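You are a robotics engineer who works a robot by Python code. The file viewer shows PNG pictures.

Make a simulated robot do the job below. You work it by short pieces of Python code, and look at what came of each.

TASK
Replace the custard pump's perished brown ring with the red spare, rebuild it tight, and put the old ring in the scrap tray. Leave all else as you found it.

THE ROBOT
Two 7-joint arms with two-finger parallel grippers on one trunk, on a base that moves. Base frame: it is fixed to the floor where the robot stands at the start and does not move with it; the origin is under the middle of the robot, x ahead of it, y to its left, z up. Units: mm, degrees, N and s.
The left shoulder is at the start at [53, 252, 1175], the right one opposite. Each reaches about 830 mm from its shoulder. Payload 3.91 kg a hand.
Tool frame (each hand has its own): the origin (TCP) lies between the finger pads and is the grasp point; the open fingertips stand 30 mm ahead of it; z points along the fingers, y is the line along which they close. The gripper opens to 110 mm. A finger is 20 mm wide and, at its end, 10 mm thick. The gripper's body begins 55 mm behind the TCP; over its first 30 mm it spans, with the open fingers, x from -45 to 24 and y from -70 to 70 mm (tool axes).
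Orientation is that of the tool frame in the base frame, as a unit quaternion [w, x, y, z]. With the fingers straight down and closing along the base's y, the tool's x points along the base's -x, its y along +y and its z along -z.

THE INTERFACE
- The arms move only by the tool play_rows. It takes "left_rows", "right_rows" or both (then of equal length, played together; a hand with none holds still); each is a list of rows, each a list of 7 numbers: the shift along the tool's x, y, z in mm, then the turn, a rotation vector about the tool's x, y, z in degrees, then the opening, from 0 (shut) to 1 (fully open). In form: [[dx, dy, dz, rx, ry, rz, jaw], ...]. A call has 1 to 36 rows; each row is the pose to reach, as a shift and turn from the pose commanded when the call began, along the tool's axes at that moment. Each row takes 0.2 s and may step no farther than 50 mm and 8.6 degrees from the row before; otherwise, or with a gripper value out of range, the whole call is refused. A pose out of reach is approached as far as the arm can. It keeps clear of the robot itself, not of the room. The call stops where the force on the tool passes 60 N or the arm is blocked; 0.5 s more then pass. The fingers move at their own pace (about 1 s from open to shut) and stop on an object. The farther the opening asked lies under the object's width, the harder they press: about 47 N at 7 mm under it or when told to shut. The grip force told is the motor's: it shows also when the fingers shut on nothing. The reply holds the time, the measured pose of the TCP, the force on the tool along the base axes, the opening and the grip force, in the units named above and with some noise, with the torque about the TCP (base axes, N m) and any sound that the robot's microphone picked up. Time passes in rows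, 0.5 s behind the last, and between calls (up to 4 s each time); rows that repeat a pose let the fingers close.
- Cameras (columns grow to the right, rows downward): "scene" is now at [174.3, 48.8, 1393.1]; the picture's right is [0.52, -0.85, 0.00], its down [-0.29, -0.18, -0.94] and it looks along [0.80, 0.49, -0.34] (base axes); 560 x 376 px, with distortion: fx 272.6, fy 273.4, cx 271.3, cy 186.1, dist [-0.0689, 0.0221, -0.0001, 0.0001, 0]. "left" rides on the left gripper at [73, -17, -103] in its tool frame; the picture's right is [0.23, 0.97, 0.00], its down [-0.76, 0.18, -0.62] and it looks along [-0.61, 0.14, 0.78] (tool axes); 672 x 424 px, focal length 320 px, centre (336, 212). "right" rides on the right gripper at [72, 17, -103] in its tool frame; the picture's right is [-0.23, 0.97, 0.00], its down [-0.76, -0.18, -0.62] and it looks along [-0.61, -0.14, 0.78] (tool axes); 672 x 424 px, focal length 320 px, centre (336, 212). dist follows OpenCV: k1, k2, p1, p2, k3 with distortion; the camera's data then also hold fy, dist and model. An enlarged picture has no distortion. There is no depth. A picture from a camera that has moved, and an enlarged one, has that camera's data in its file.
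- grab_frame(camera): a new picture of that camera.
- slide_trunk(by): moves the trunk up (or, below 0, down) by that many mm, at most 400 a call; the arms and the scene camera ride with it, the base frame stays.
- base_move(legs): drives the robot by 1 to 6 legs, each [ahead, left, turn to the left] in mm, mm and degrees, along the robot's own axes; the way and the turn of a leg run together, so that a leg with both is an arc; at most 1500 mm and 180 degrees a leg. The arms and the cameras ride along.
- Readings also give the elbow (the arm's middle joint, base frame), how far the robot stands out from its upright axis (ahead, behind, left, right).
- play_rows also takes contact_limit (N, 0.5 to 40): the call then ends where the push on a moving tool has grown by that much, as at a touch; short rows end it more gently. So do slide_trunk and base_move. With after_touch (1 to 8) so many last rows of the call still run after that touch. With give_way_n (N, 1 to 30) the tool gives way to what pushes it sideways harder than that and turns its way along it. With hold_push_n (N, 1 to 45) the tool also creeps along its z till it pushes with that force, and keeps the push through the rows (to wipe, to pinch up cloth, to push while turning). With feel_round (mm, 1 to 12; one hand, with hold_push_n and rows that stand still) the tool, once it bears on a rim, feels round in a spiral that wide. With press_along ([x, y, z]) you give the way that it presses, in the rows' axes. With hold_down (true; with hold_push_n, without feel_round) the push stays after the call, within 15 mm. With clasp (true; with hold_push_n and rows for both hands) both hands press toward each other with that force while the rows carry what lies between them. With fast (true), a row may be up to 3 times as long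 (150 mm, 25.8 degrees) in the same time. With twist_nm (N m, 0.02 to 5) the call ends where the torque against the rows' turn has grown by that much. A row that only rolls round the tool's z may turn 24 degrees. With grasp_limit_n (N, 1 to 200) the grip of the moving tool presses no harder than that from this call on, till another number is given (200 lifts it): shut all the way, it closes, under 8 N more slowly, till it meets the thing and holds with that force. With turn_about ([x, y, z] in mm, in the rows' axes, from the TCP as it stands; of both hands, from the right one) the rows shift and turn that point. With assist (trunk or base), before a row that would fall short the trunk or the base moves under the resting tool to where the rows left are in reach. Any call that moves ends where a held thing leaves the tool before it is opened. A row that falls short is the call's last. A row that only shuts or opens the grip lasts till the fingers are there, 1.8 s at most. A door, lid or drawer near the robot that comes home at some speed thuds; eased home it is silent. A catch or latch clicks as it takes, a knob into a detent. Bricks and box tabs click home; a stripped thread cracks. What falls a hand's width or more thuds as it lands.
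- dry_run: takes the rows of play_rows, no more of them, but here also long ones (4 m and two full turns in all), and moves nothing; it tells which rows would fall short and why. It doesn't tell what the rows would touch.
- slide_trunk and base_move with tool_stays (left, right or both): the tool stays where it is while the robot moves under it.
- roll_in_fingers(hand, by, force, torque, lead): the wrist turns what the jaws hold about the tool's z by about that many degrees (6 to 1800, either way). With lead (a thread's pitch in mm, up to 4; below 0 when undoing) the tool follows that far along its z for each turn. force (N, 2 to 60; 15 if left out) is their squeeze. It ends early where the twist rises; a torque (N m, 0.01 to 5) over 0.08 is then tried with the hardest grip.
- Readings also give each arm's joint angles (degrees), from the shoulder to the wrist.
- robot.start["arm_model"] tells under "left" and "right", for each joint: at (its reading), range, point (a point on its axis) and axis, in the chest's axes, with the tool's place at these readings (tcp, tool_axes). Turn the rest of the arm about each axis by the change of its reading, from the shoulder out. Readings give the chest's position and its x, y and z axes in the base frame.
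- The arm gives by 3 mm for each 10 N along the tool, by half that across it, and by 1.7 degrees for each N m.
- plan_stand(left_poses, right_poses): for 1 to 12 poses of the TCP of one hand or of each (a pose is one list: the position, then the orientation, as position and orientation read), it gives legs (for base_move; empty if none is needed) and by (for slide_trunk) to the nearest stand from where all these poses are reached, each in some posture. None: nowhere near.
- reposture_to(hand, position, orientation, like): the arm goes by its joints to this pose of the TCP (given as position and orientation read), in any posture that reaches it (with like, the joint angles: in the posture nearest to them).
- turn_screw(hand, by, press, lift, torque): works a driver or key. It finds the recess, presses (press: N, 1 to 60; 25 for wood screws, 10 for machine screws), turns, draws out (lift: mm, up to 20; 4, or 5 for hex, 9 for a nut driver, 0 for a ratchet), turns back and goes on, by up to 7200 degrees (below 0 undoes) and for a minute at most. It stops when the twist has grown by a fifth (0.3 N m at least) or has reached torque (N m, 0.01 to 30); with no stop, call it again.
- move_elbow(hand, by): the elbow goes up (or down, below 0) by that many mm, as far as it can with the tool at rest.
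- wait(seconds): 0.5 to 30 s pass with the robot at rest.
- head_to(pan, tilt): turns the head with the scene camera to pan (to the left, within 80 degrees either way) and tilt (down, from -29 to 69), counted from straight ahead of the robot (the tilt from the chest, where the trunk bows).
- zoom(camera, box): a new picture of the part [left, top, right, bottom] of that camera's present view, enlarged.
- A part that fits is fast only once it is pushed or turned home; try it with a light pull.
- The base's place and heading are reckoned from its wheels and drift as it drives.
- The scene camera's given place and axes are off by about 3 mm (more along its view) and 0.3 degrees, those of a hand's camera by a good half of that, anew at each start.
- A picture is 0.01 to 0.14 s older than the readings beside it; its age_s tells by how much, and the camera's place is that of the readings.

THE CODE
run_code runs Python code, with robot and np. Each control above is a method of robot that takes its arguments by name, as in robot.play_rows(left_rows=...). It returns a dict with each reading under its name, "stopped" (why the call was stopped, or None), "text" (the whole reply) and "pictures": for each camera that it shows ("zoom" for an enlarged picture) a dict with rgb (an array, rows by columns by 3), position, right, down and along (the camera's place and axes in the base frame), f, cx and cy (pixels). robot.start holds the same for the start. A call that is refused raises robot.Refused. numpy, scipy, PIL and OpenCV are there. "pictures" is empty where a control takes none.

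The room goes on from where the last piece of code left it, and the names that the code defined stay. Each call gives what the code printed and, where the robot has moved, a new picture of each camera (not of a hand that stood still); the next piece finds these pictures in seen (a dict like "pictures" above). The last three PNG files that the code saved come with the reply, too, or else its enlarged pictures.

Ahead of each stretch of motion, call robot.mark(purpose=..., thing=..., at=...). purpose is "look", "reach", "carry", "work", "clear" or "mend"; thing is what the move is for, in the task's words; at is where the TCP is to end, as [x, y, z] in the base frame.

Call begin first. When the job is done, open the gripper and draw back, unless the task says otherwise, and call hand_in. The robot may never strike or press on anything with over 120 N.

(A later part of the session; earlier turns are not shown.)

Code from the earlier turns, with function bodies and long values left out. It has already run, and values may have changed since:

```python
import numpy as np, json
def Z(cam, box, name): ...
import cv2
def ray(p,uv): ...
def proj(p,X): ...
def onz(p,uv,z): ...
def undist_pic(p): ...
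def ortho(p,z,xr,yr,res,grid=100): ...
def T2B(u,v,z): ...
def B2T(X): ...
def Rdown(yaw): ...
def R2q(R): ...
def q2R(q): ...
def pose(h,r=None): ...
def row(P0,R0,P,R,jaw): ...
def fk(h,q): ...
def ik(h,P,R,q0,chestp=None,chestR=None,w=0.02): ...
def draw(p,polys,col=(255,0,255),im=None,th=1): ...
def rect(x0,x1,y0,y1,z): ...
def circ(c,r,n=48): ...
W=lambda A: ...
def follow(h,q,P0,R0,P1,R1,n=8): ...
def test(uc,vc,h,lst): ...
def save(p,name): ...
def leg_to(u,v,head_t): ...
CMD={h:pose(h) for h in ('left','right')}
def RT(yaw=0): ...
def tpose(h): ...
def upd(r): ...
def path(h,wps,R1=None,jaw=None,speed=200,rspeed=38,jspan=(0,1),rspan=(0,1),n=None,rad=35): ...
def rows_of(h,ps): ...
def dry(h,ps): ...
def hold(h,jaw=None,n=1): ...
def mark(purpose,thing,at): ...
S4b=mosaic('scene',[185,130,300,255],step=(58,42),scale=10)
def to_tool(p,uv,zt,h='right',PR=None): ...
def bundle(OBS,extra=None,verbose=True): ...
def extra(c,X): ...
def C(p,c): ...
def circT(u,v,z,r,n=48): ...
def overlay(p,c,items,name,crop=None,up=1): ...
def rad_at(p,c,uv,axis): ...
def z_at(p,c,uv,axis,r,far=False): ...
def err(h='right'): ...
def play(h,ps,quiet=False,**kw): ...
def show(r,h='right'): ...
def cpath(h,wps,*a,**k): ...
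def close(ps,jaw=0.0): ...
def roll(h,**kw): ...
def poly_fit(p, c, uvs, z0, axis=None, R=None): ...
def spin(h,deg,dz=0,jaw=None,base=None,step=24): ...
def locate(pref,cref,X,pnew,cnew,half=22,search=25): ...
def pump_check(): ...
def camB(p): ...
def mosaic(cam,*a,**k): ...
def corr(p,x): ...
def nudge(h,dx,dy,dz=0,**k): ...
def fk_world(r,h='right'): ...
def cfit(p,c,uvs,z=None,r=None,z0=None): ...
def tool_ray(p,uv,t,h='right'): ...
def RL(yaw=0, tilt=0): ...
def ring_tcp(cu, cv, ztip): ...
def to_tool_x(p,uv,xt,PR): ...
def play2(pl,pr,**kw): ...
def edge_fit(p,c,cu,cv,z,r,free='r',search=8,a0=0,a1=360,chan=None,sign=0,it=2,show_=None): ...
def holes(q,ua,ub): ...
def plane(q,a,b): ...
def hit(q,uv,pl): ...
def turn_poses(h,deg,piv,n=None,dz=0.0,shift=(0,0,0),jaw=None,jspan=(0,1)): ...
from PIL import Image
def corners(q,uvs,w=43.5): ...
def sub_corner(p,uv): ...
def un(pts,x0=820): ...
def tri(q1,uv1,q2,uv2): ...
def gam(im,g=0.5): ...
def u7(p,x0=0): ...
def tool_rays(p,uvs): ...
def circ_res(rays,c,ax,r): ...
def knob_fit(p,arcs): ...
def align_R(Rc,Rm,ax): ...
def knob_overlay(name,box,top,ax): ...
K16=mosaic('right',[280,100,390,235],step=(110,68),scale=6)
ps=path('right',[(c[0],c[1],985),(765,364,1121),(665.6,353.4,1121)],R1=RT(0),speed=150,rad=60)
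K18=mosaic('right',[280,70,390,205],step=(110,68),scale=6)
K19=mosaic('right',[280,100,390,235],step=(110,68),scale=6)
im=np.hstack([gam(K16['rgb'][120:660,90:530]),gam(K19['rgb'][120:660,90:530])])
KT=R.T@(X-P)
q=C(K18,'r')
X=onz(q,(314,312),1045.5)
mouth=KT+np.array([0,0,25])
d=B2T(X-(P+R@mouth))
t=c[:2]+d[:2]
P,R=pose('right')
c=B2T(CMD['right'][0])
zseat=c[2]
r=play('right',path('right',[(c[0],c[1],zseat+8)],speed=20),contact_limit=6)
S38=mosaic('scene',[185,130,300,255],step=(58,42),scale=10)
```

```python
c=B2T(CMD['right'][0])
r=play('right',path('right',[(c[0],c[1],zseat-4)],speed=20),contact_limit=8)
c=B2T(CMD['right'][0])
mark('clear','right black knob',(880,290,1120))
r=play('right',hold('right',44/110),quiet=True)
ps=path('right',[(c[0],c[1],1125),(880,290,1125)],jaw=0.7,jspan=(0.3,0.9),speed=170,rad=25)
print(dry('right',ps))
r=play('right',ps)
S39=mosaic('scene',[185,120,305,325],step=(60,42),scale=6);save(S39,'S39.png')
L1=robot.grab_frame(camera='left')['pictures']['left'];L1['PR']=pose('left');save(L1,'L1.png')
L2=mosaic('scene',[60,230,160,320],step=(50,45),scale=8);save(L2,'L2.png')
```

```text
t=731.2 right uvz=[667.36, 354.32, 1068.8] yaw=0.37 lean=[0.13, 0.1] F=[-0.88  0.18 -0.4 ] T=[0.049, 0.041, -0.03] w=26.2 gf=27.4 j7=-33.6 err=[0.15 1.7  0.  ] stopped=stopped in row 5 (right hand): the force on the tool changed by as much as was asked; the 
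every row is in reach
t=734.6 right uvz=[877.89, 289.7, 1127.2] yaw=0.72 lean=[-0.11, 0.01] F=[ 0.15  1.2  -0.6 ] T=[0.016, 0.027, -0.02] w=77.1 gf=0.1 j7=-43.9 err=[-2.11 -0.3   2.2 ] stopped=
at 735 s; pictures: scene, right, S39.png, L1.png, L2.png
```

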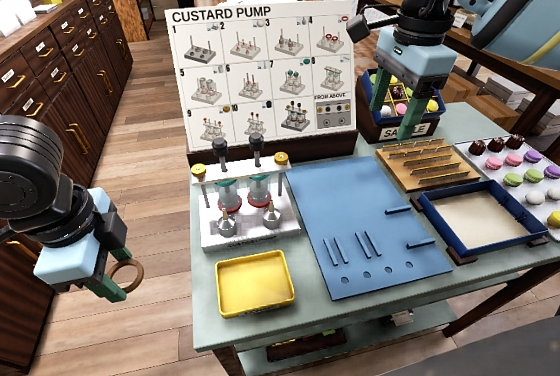

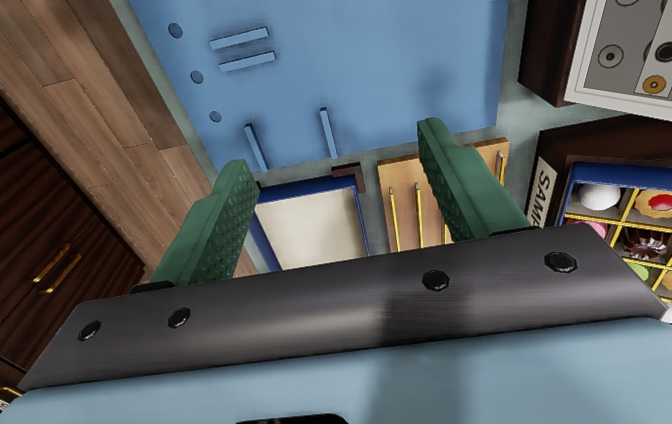

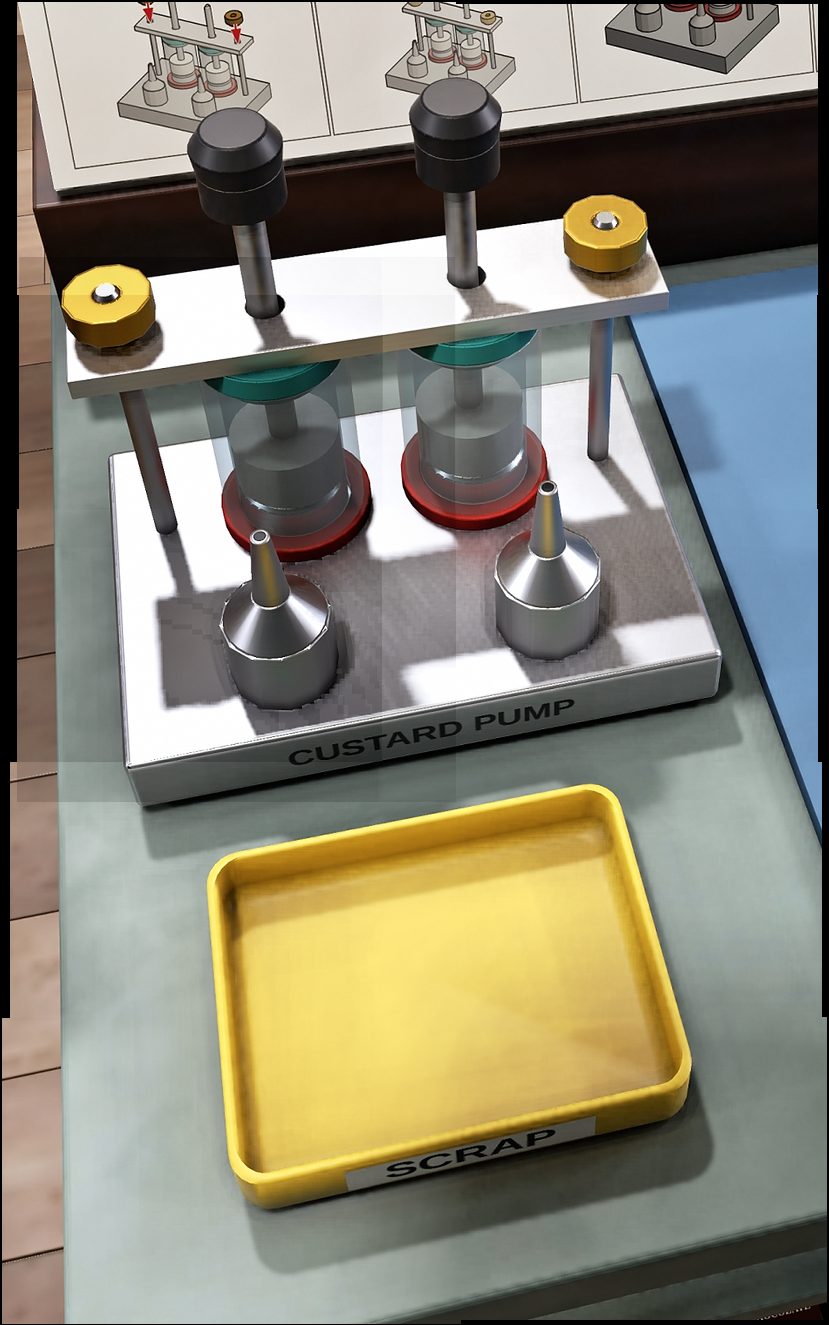

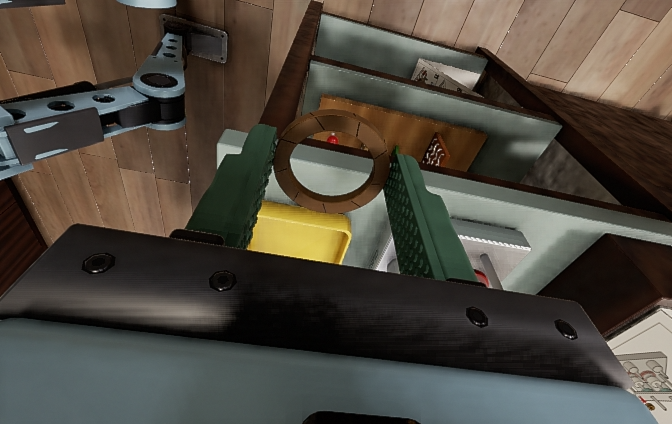

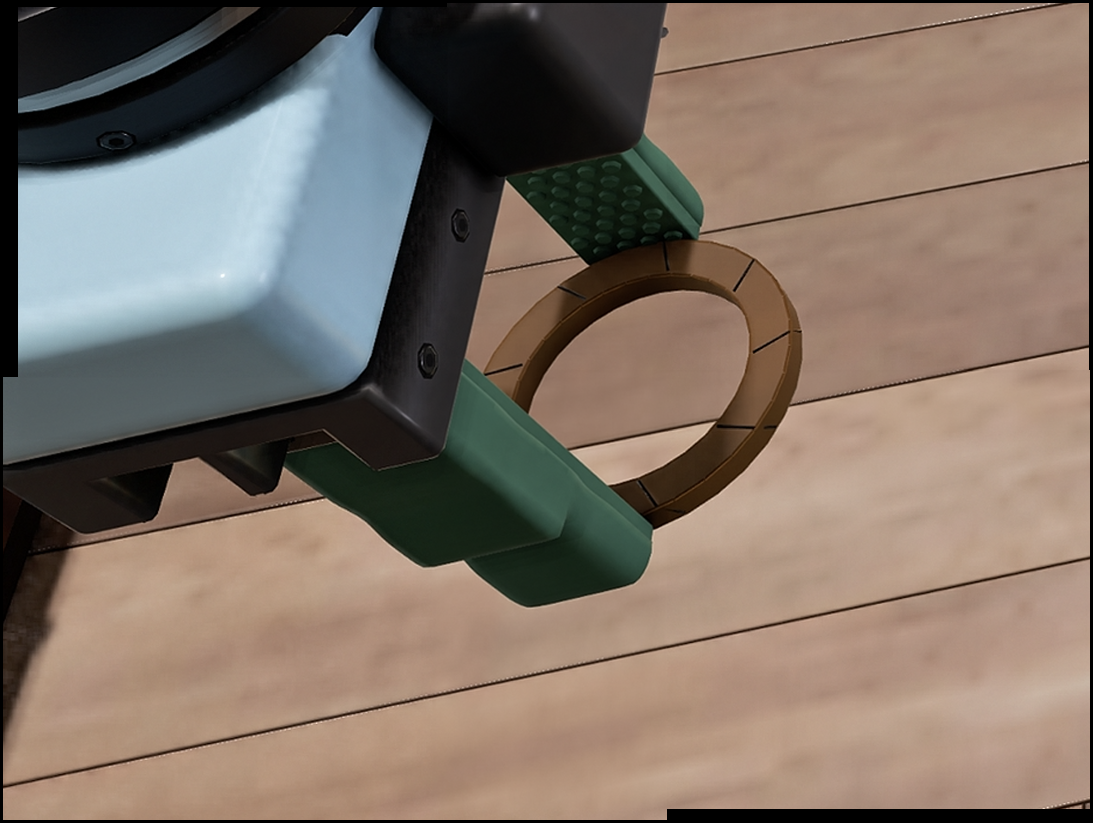

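```python
q=C(S39,'s')
for uv in[(223,900),(241,1140),(420,832),(645,930),(470,1121),(232,1020),(260,862),(585,793),(615,820),(675,1055)]: print(uv,B2T(onz(q,uv,886)))
print('floor edge',[z_at(S39,'s',(420,865),(628,180),45,far=True)])
for yaw in(60,90):
    ps=path('left',[(600,178,985),(628,180,960),(628,180,915)],R1=RL(yaw,3),speed=150,rspan=(0,0.85),rad=40)
    print(yaw,len(ps),dry('left',ps))
ql=C(L1,'l')
pts=[(333,109),(390,160),(333,213),(275,162)]
P,R=pose('left')
print(cfit(L1,'l',[(333,114),(388,158),(333,212),(276,160),(372,197),(293,197)],r=27,z0=975))
```

```text
(223, 900) [559.56 206.98 886.  ]
(241, 1140) [557.94 135.42 886.  ]
(420, 832) [621.34 216.33 886.  ]
(645, 930) [681.04 169.52 886.  ]
(470, 1121) [619.47 126.54 886.  ]
(232, 1020) [558.71 169.33 886.  ]
(260, 862) [571.75 217.08 886.  ]
(585, 793) [674.78 218.34 886.  ]
(615, 820) [681.64 206.95 886.  ]
(675, 1055) [679.31 131.53 886.  ]
floor edge [850.8107989385514]
60 13 every row is in reach
90 18 every row is in reach
[432.33 175.51 971.52  27.     0.39]
at 735 s; pictures: scene
```

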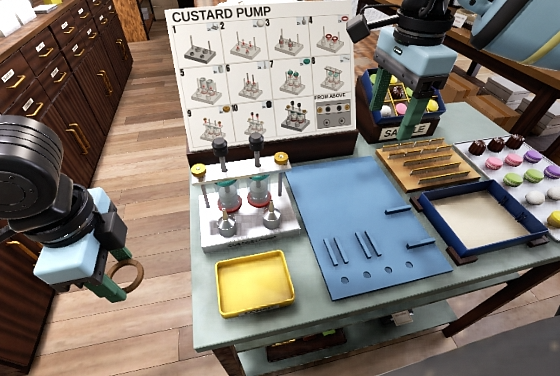

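```python
mark('carry','old brown ring',(617,167,899))
ps=path('left',[(600,168,985),(617,167,950),(617,167,916)],R1=RL(60,3),speed=120,rspeed=32,rspan=(0,0.85),rad=40)
print(len(ps),dry('left',ps))
r=play('left',ps)
if not r['stopped'] and r['left_grip_width']>45:
    r=play('left',path('left',[(617,167,893)],speed=20),contact_limit=3)
S40=mosaic('scene',[205,235,305,325],step=(50,45),scale=9);save(S40,'S40.png')
```

```text
15 every row is in reach
t=737.8 left uvz=[618.34, 167.59, 918.0] yaw=59.65 lean=[1.34, 2.35] F=[ 0.46 -0.71  0.3 ] T=[0.014, 0.018, 0.0] w=52.9 gf=17.3 j7=66.0 err=[1.34 0.59 2.  ] stopped=
t=740.1 left uvz=[617.98, 166.34, 896.0] yaw=59.65 lean=[1.49, 2.29] F=[ 0.35 -0.79  0.7 ] T=[0.012, 0.008, 0.04] w=52.9 gf=16.7 j7=66.1 err=[ 0.98 -0.66  0.  ] stopped=stopped in row 9 (left hand): the force on the tool changed by as much as was asked; the c
at 740 s; pictures: scene, left, S40.png
```

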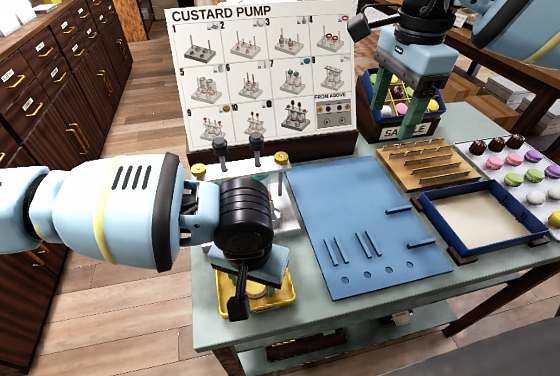

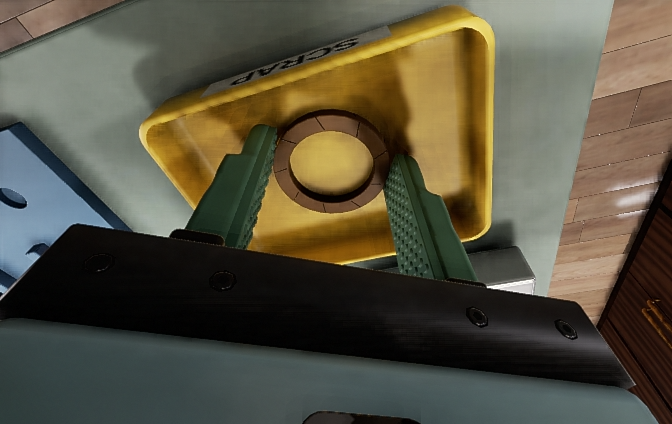

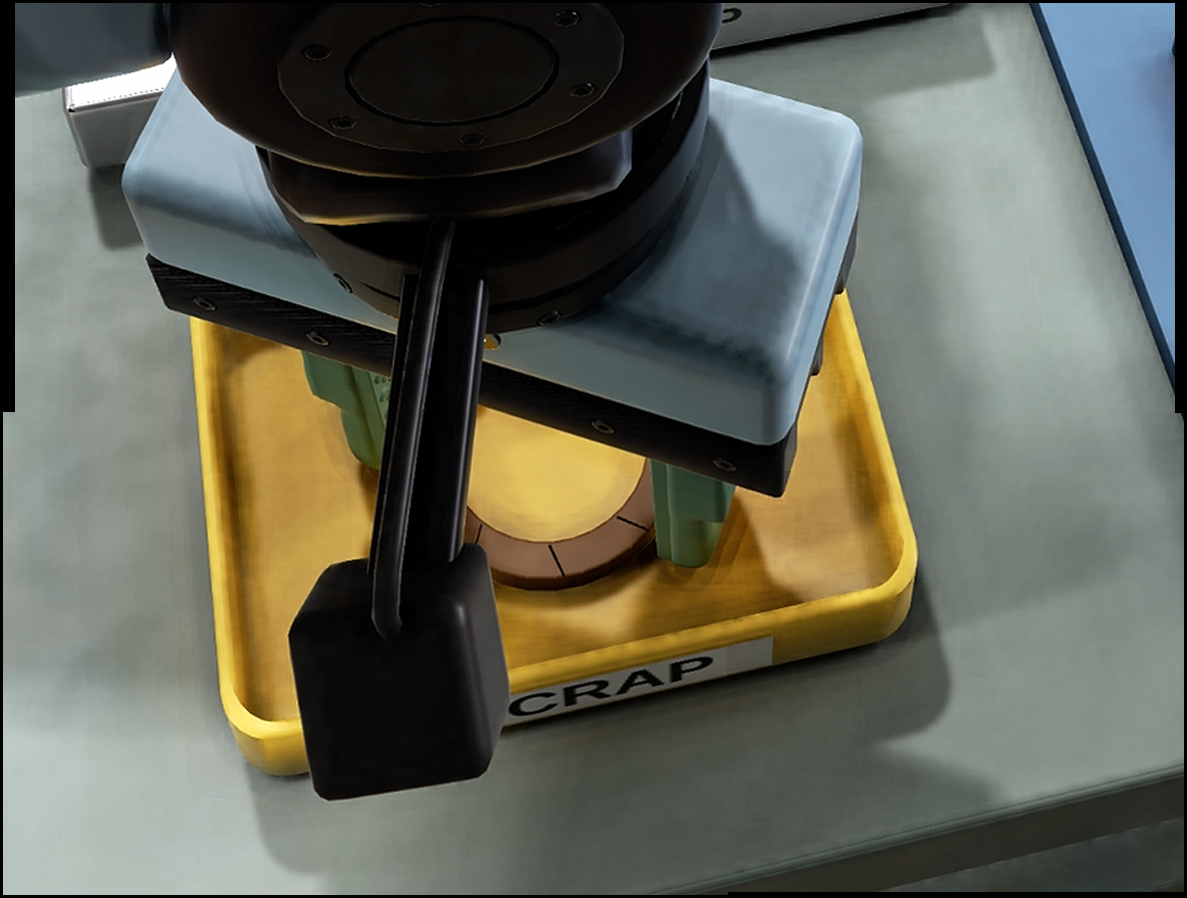

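```python
c=B2T(CMD['left'][0])
mark('clear','old brown ring',(440,160,1040))
r=play('left',hold('left',64/110),quiet=True)
ps=path('left',[(c[0],c[1],985),(440,160,1040)],R1=RL(30,3),jaw=0.7,jspan=(0.4,0.9),speed=160,rspan=(0.3,1),rad=40)
print(dry('left',ps))
r=play('left',ps)
S41=mosaic('scene',[185,120,305,325],step=(60,42),scale=6);save(S41,'S41.png')
S42=mosaic('scene',[185,130,300,255],step=(58,42),scale=10)
h=min(S4b['rgb'].shape[0],S42['rgb'].shape[0])
im=np.hstack([S4b['rgb'][:h],S42['rgb'][:h]]);Image.fromarray(cv2.resize(im,None,fx=0.72,fy=0.72,interpolation=cv2.INTER_AREA)).save('cmp.png')
_=pump_check()
```

```text
every row is in reach
t=743.6 left uvz=[440.66, 159.66, 1041.3] yaw=29.57 lean=[2.58, 1.33] F=[-0.33  0.89 -0.3 ] T=[-0.033, -0.013, -0.03] w=76.9 gf=0.0 j7=22.9 err=[ 0.66 -0.34  1.3 ] stopped=
nozA [ 0.  -0.2] 0.97; nozB [ 0.  -0.2] 0.99; baseFL [ 0.  -0.2] 0.98; tray [ 0.  -0.4] 0.99 plinth [ 0.  -0.2] 0.99
at 744 s; pictures: scene, left, S41.png, cmp.png
```

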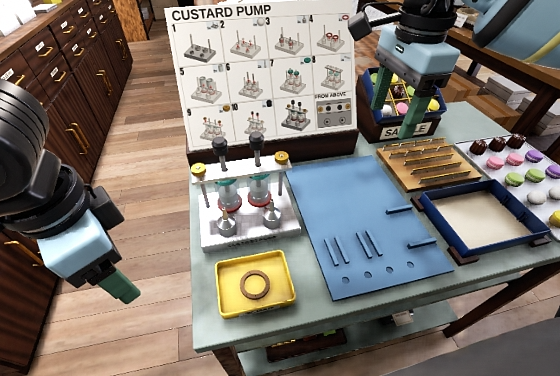

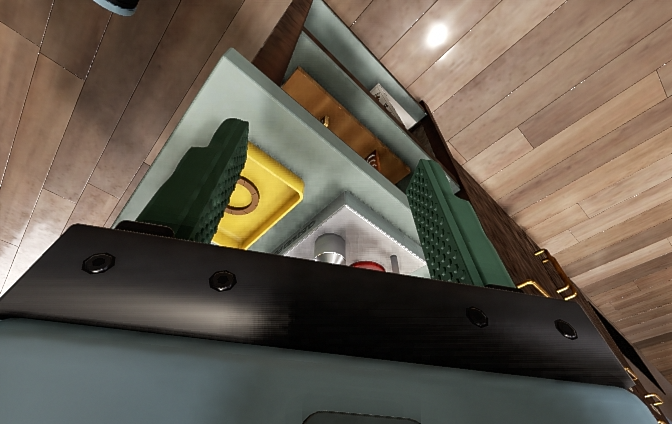

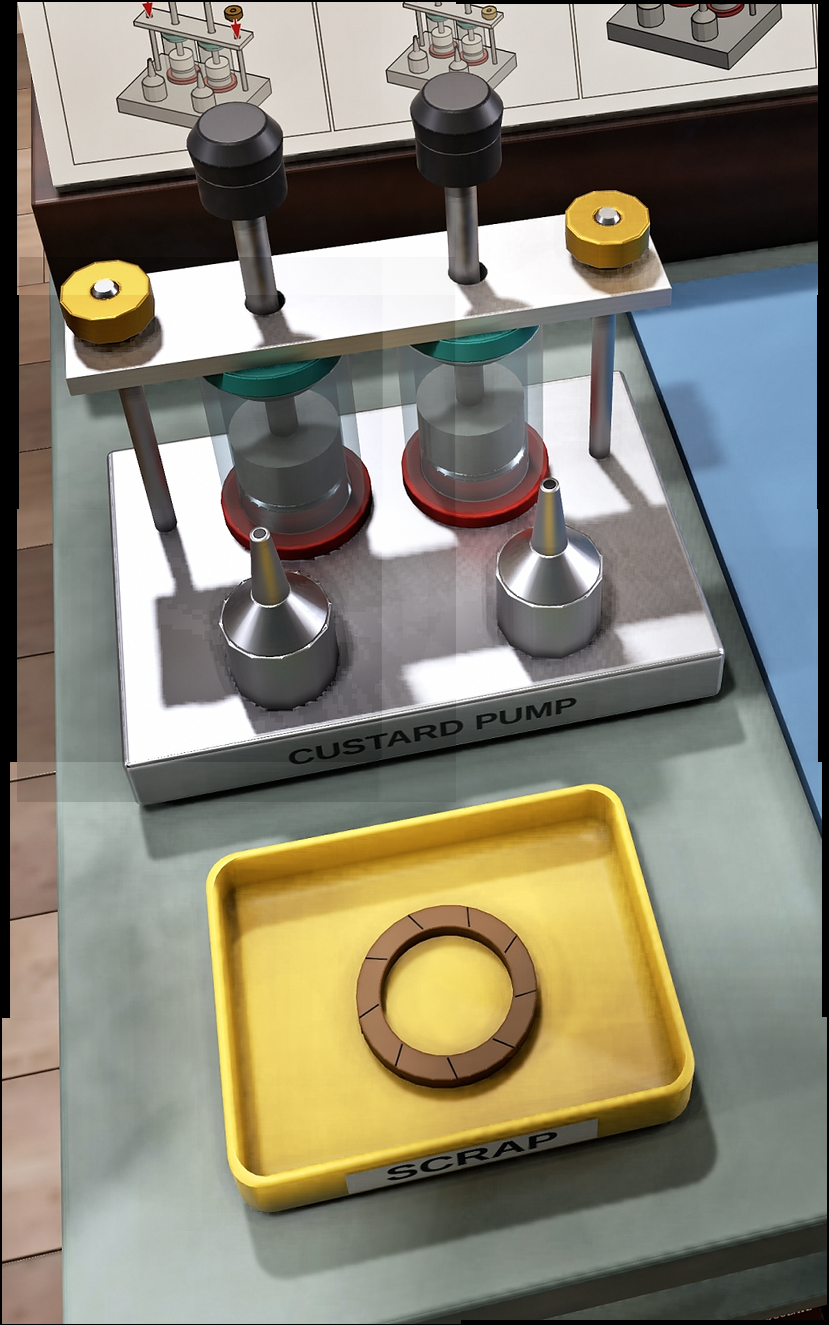

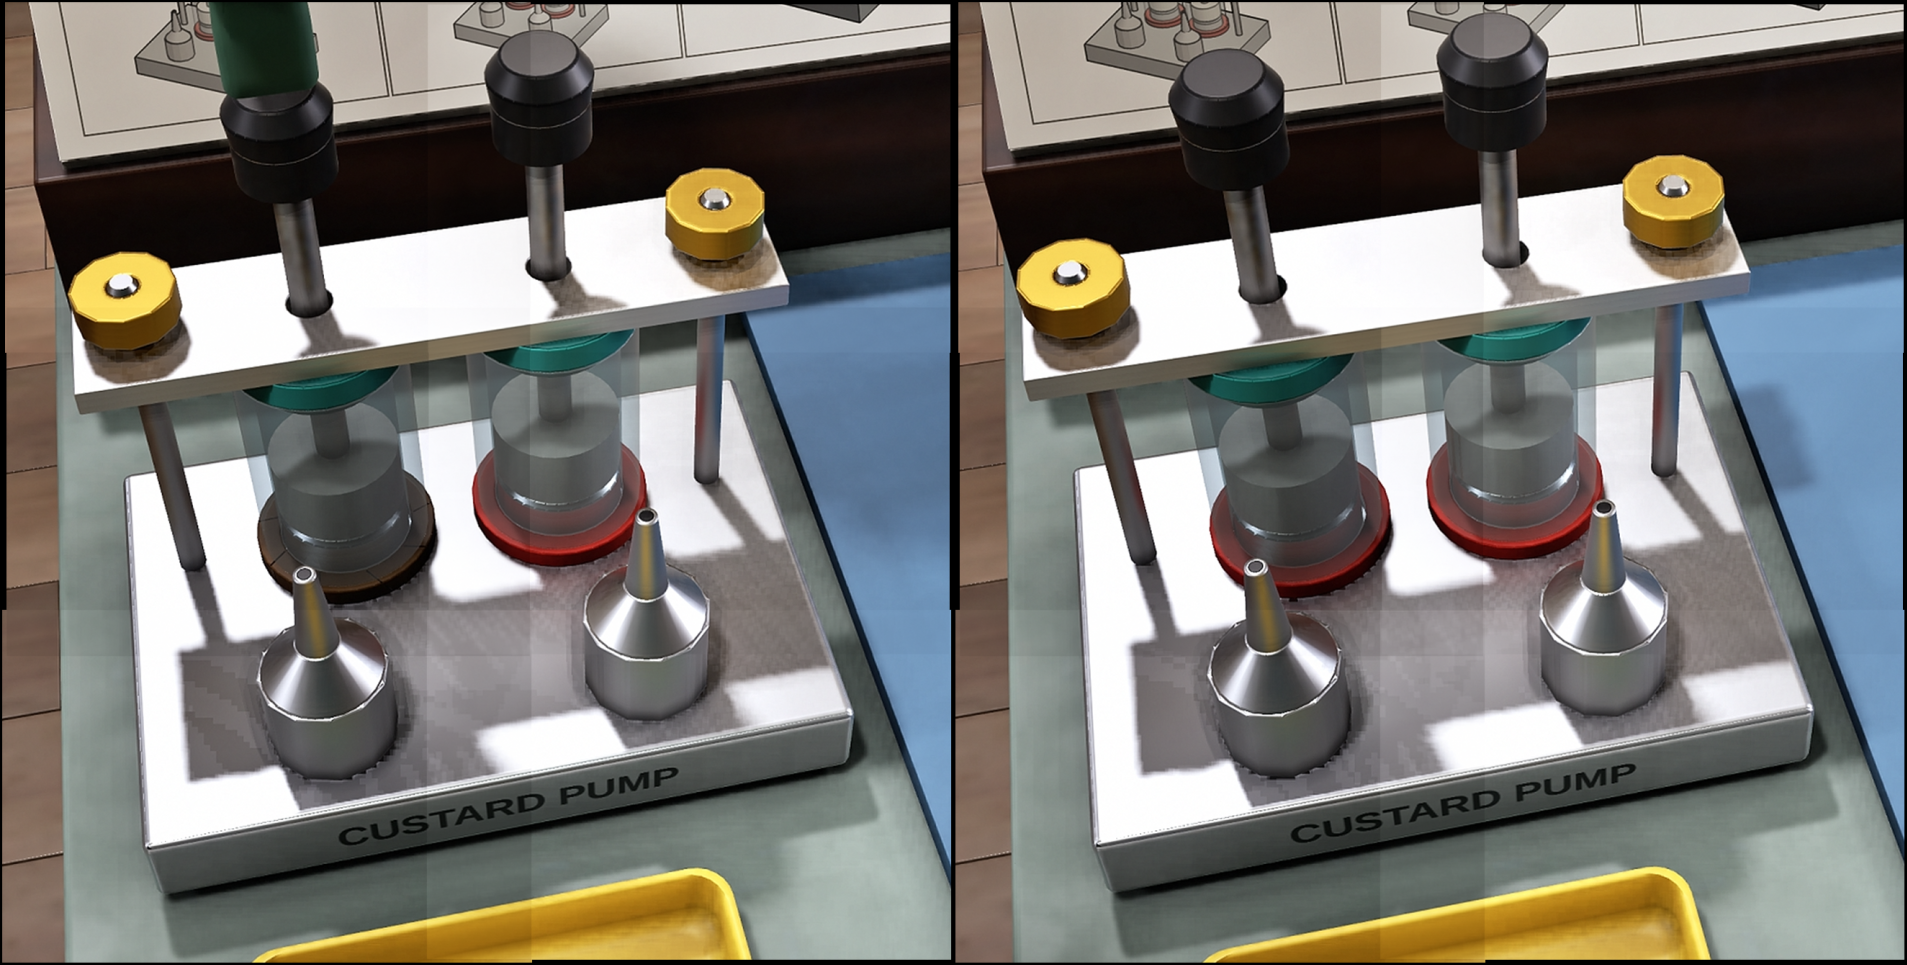

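```python
q0=C(S4b,'s');s=1/0.72
for name,uv,z,half in[('stud A',(121,283),1005.6,14),('nut A front',(128,340),995,28),('stud B',(716,196),1005.6,14),('nut B front',(715,250),995,28),('bridge left',(78,400),989.5,30),('bridge right',(786,293),989.5,30),('knob B',(540,60),1060.5,45),('knob A bottom',(287,190),1036,45),('cap A',(320,405),975,40),('cap B',(560,365),975,40)]:
    print(name,*locate(S4b,'s',onz(q0,(uv[0]*s,uv[1]*s),z),S42,'s',half=half))
save(mosaic('scene',[280,60,560,320],step=(140,130),scale=4),'rest.png')
```

```text
stud A [ 0.  -0.2] 0.98
nut A front [0.4 0. ] 0.84
stud B [ 0.  -0.2] 0.93
nut B front [ 0.2 -0.4] 0.92
bridge left [0.4 0.8] 0.99
bridge right [ 0.4 -0.2] 0.94
knob B [-0.6  0. ] 0.97
knob A bottom [-0.2 -0.8] 0.98
cap A [-0.2 -1.2] 0.97
cap B [-0.4  0.2] 0.93
at 744 s; pictures: rest.png
```

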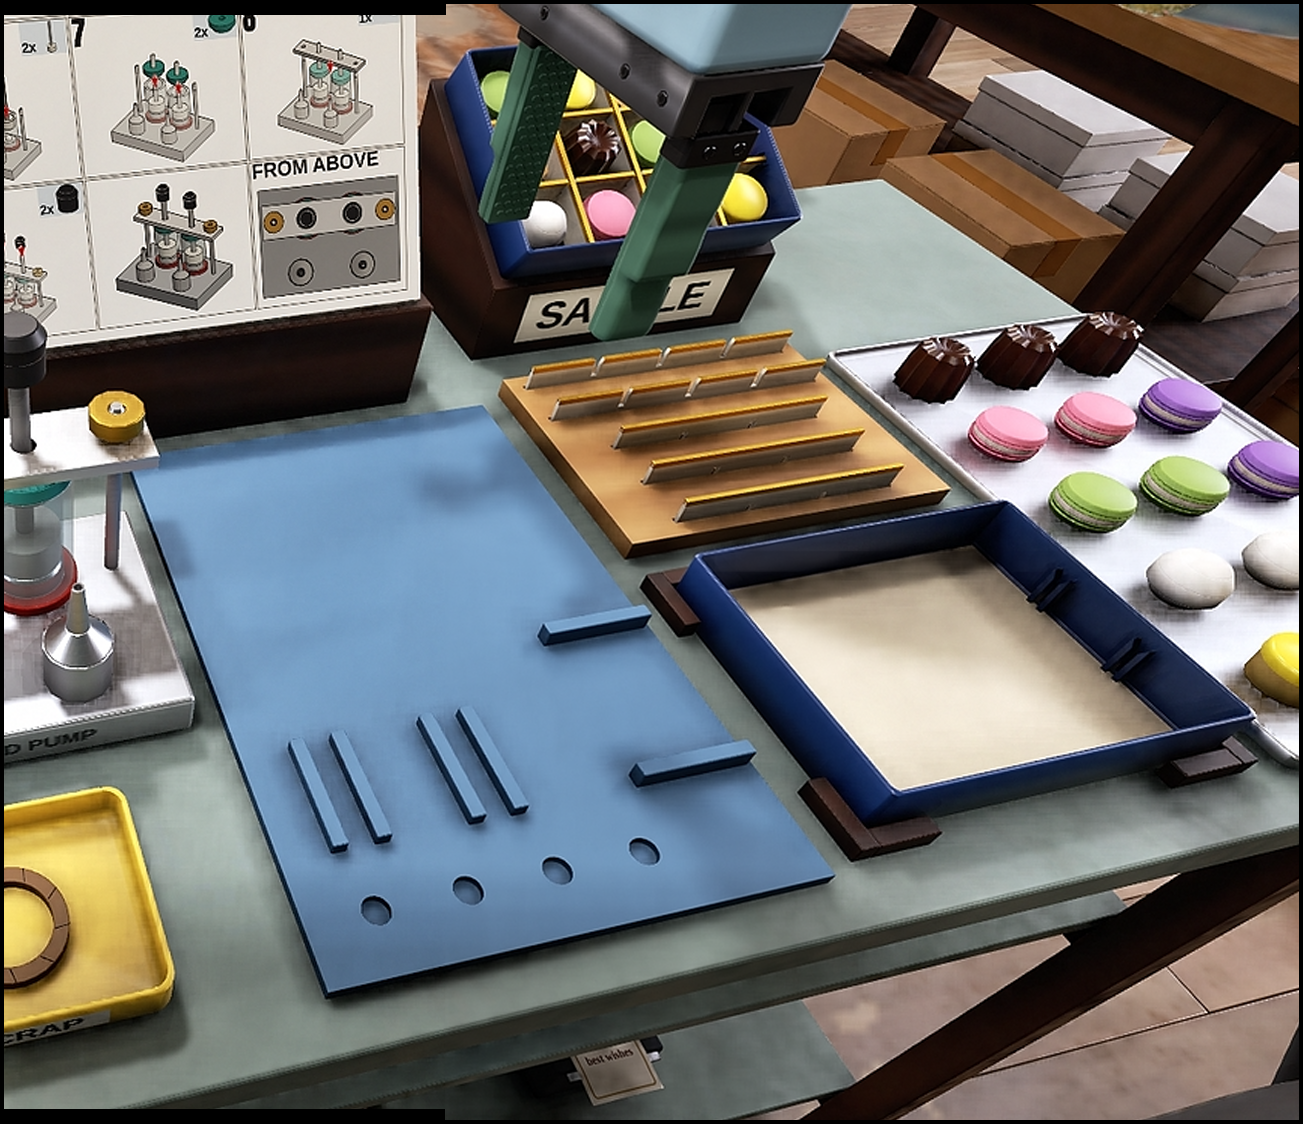

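Request:
hand_in()

```text
Handed in.
```

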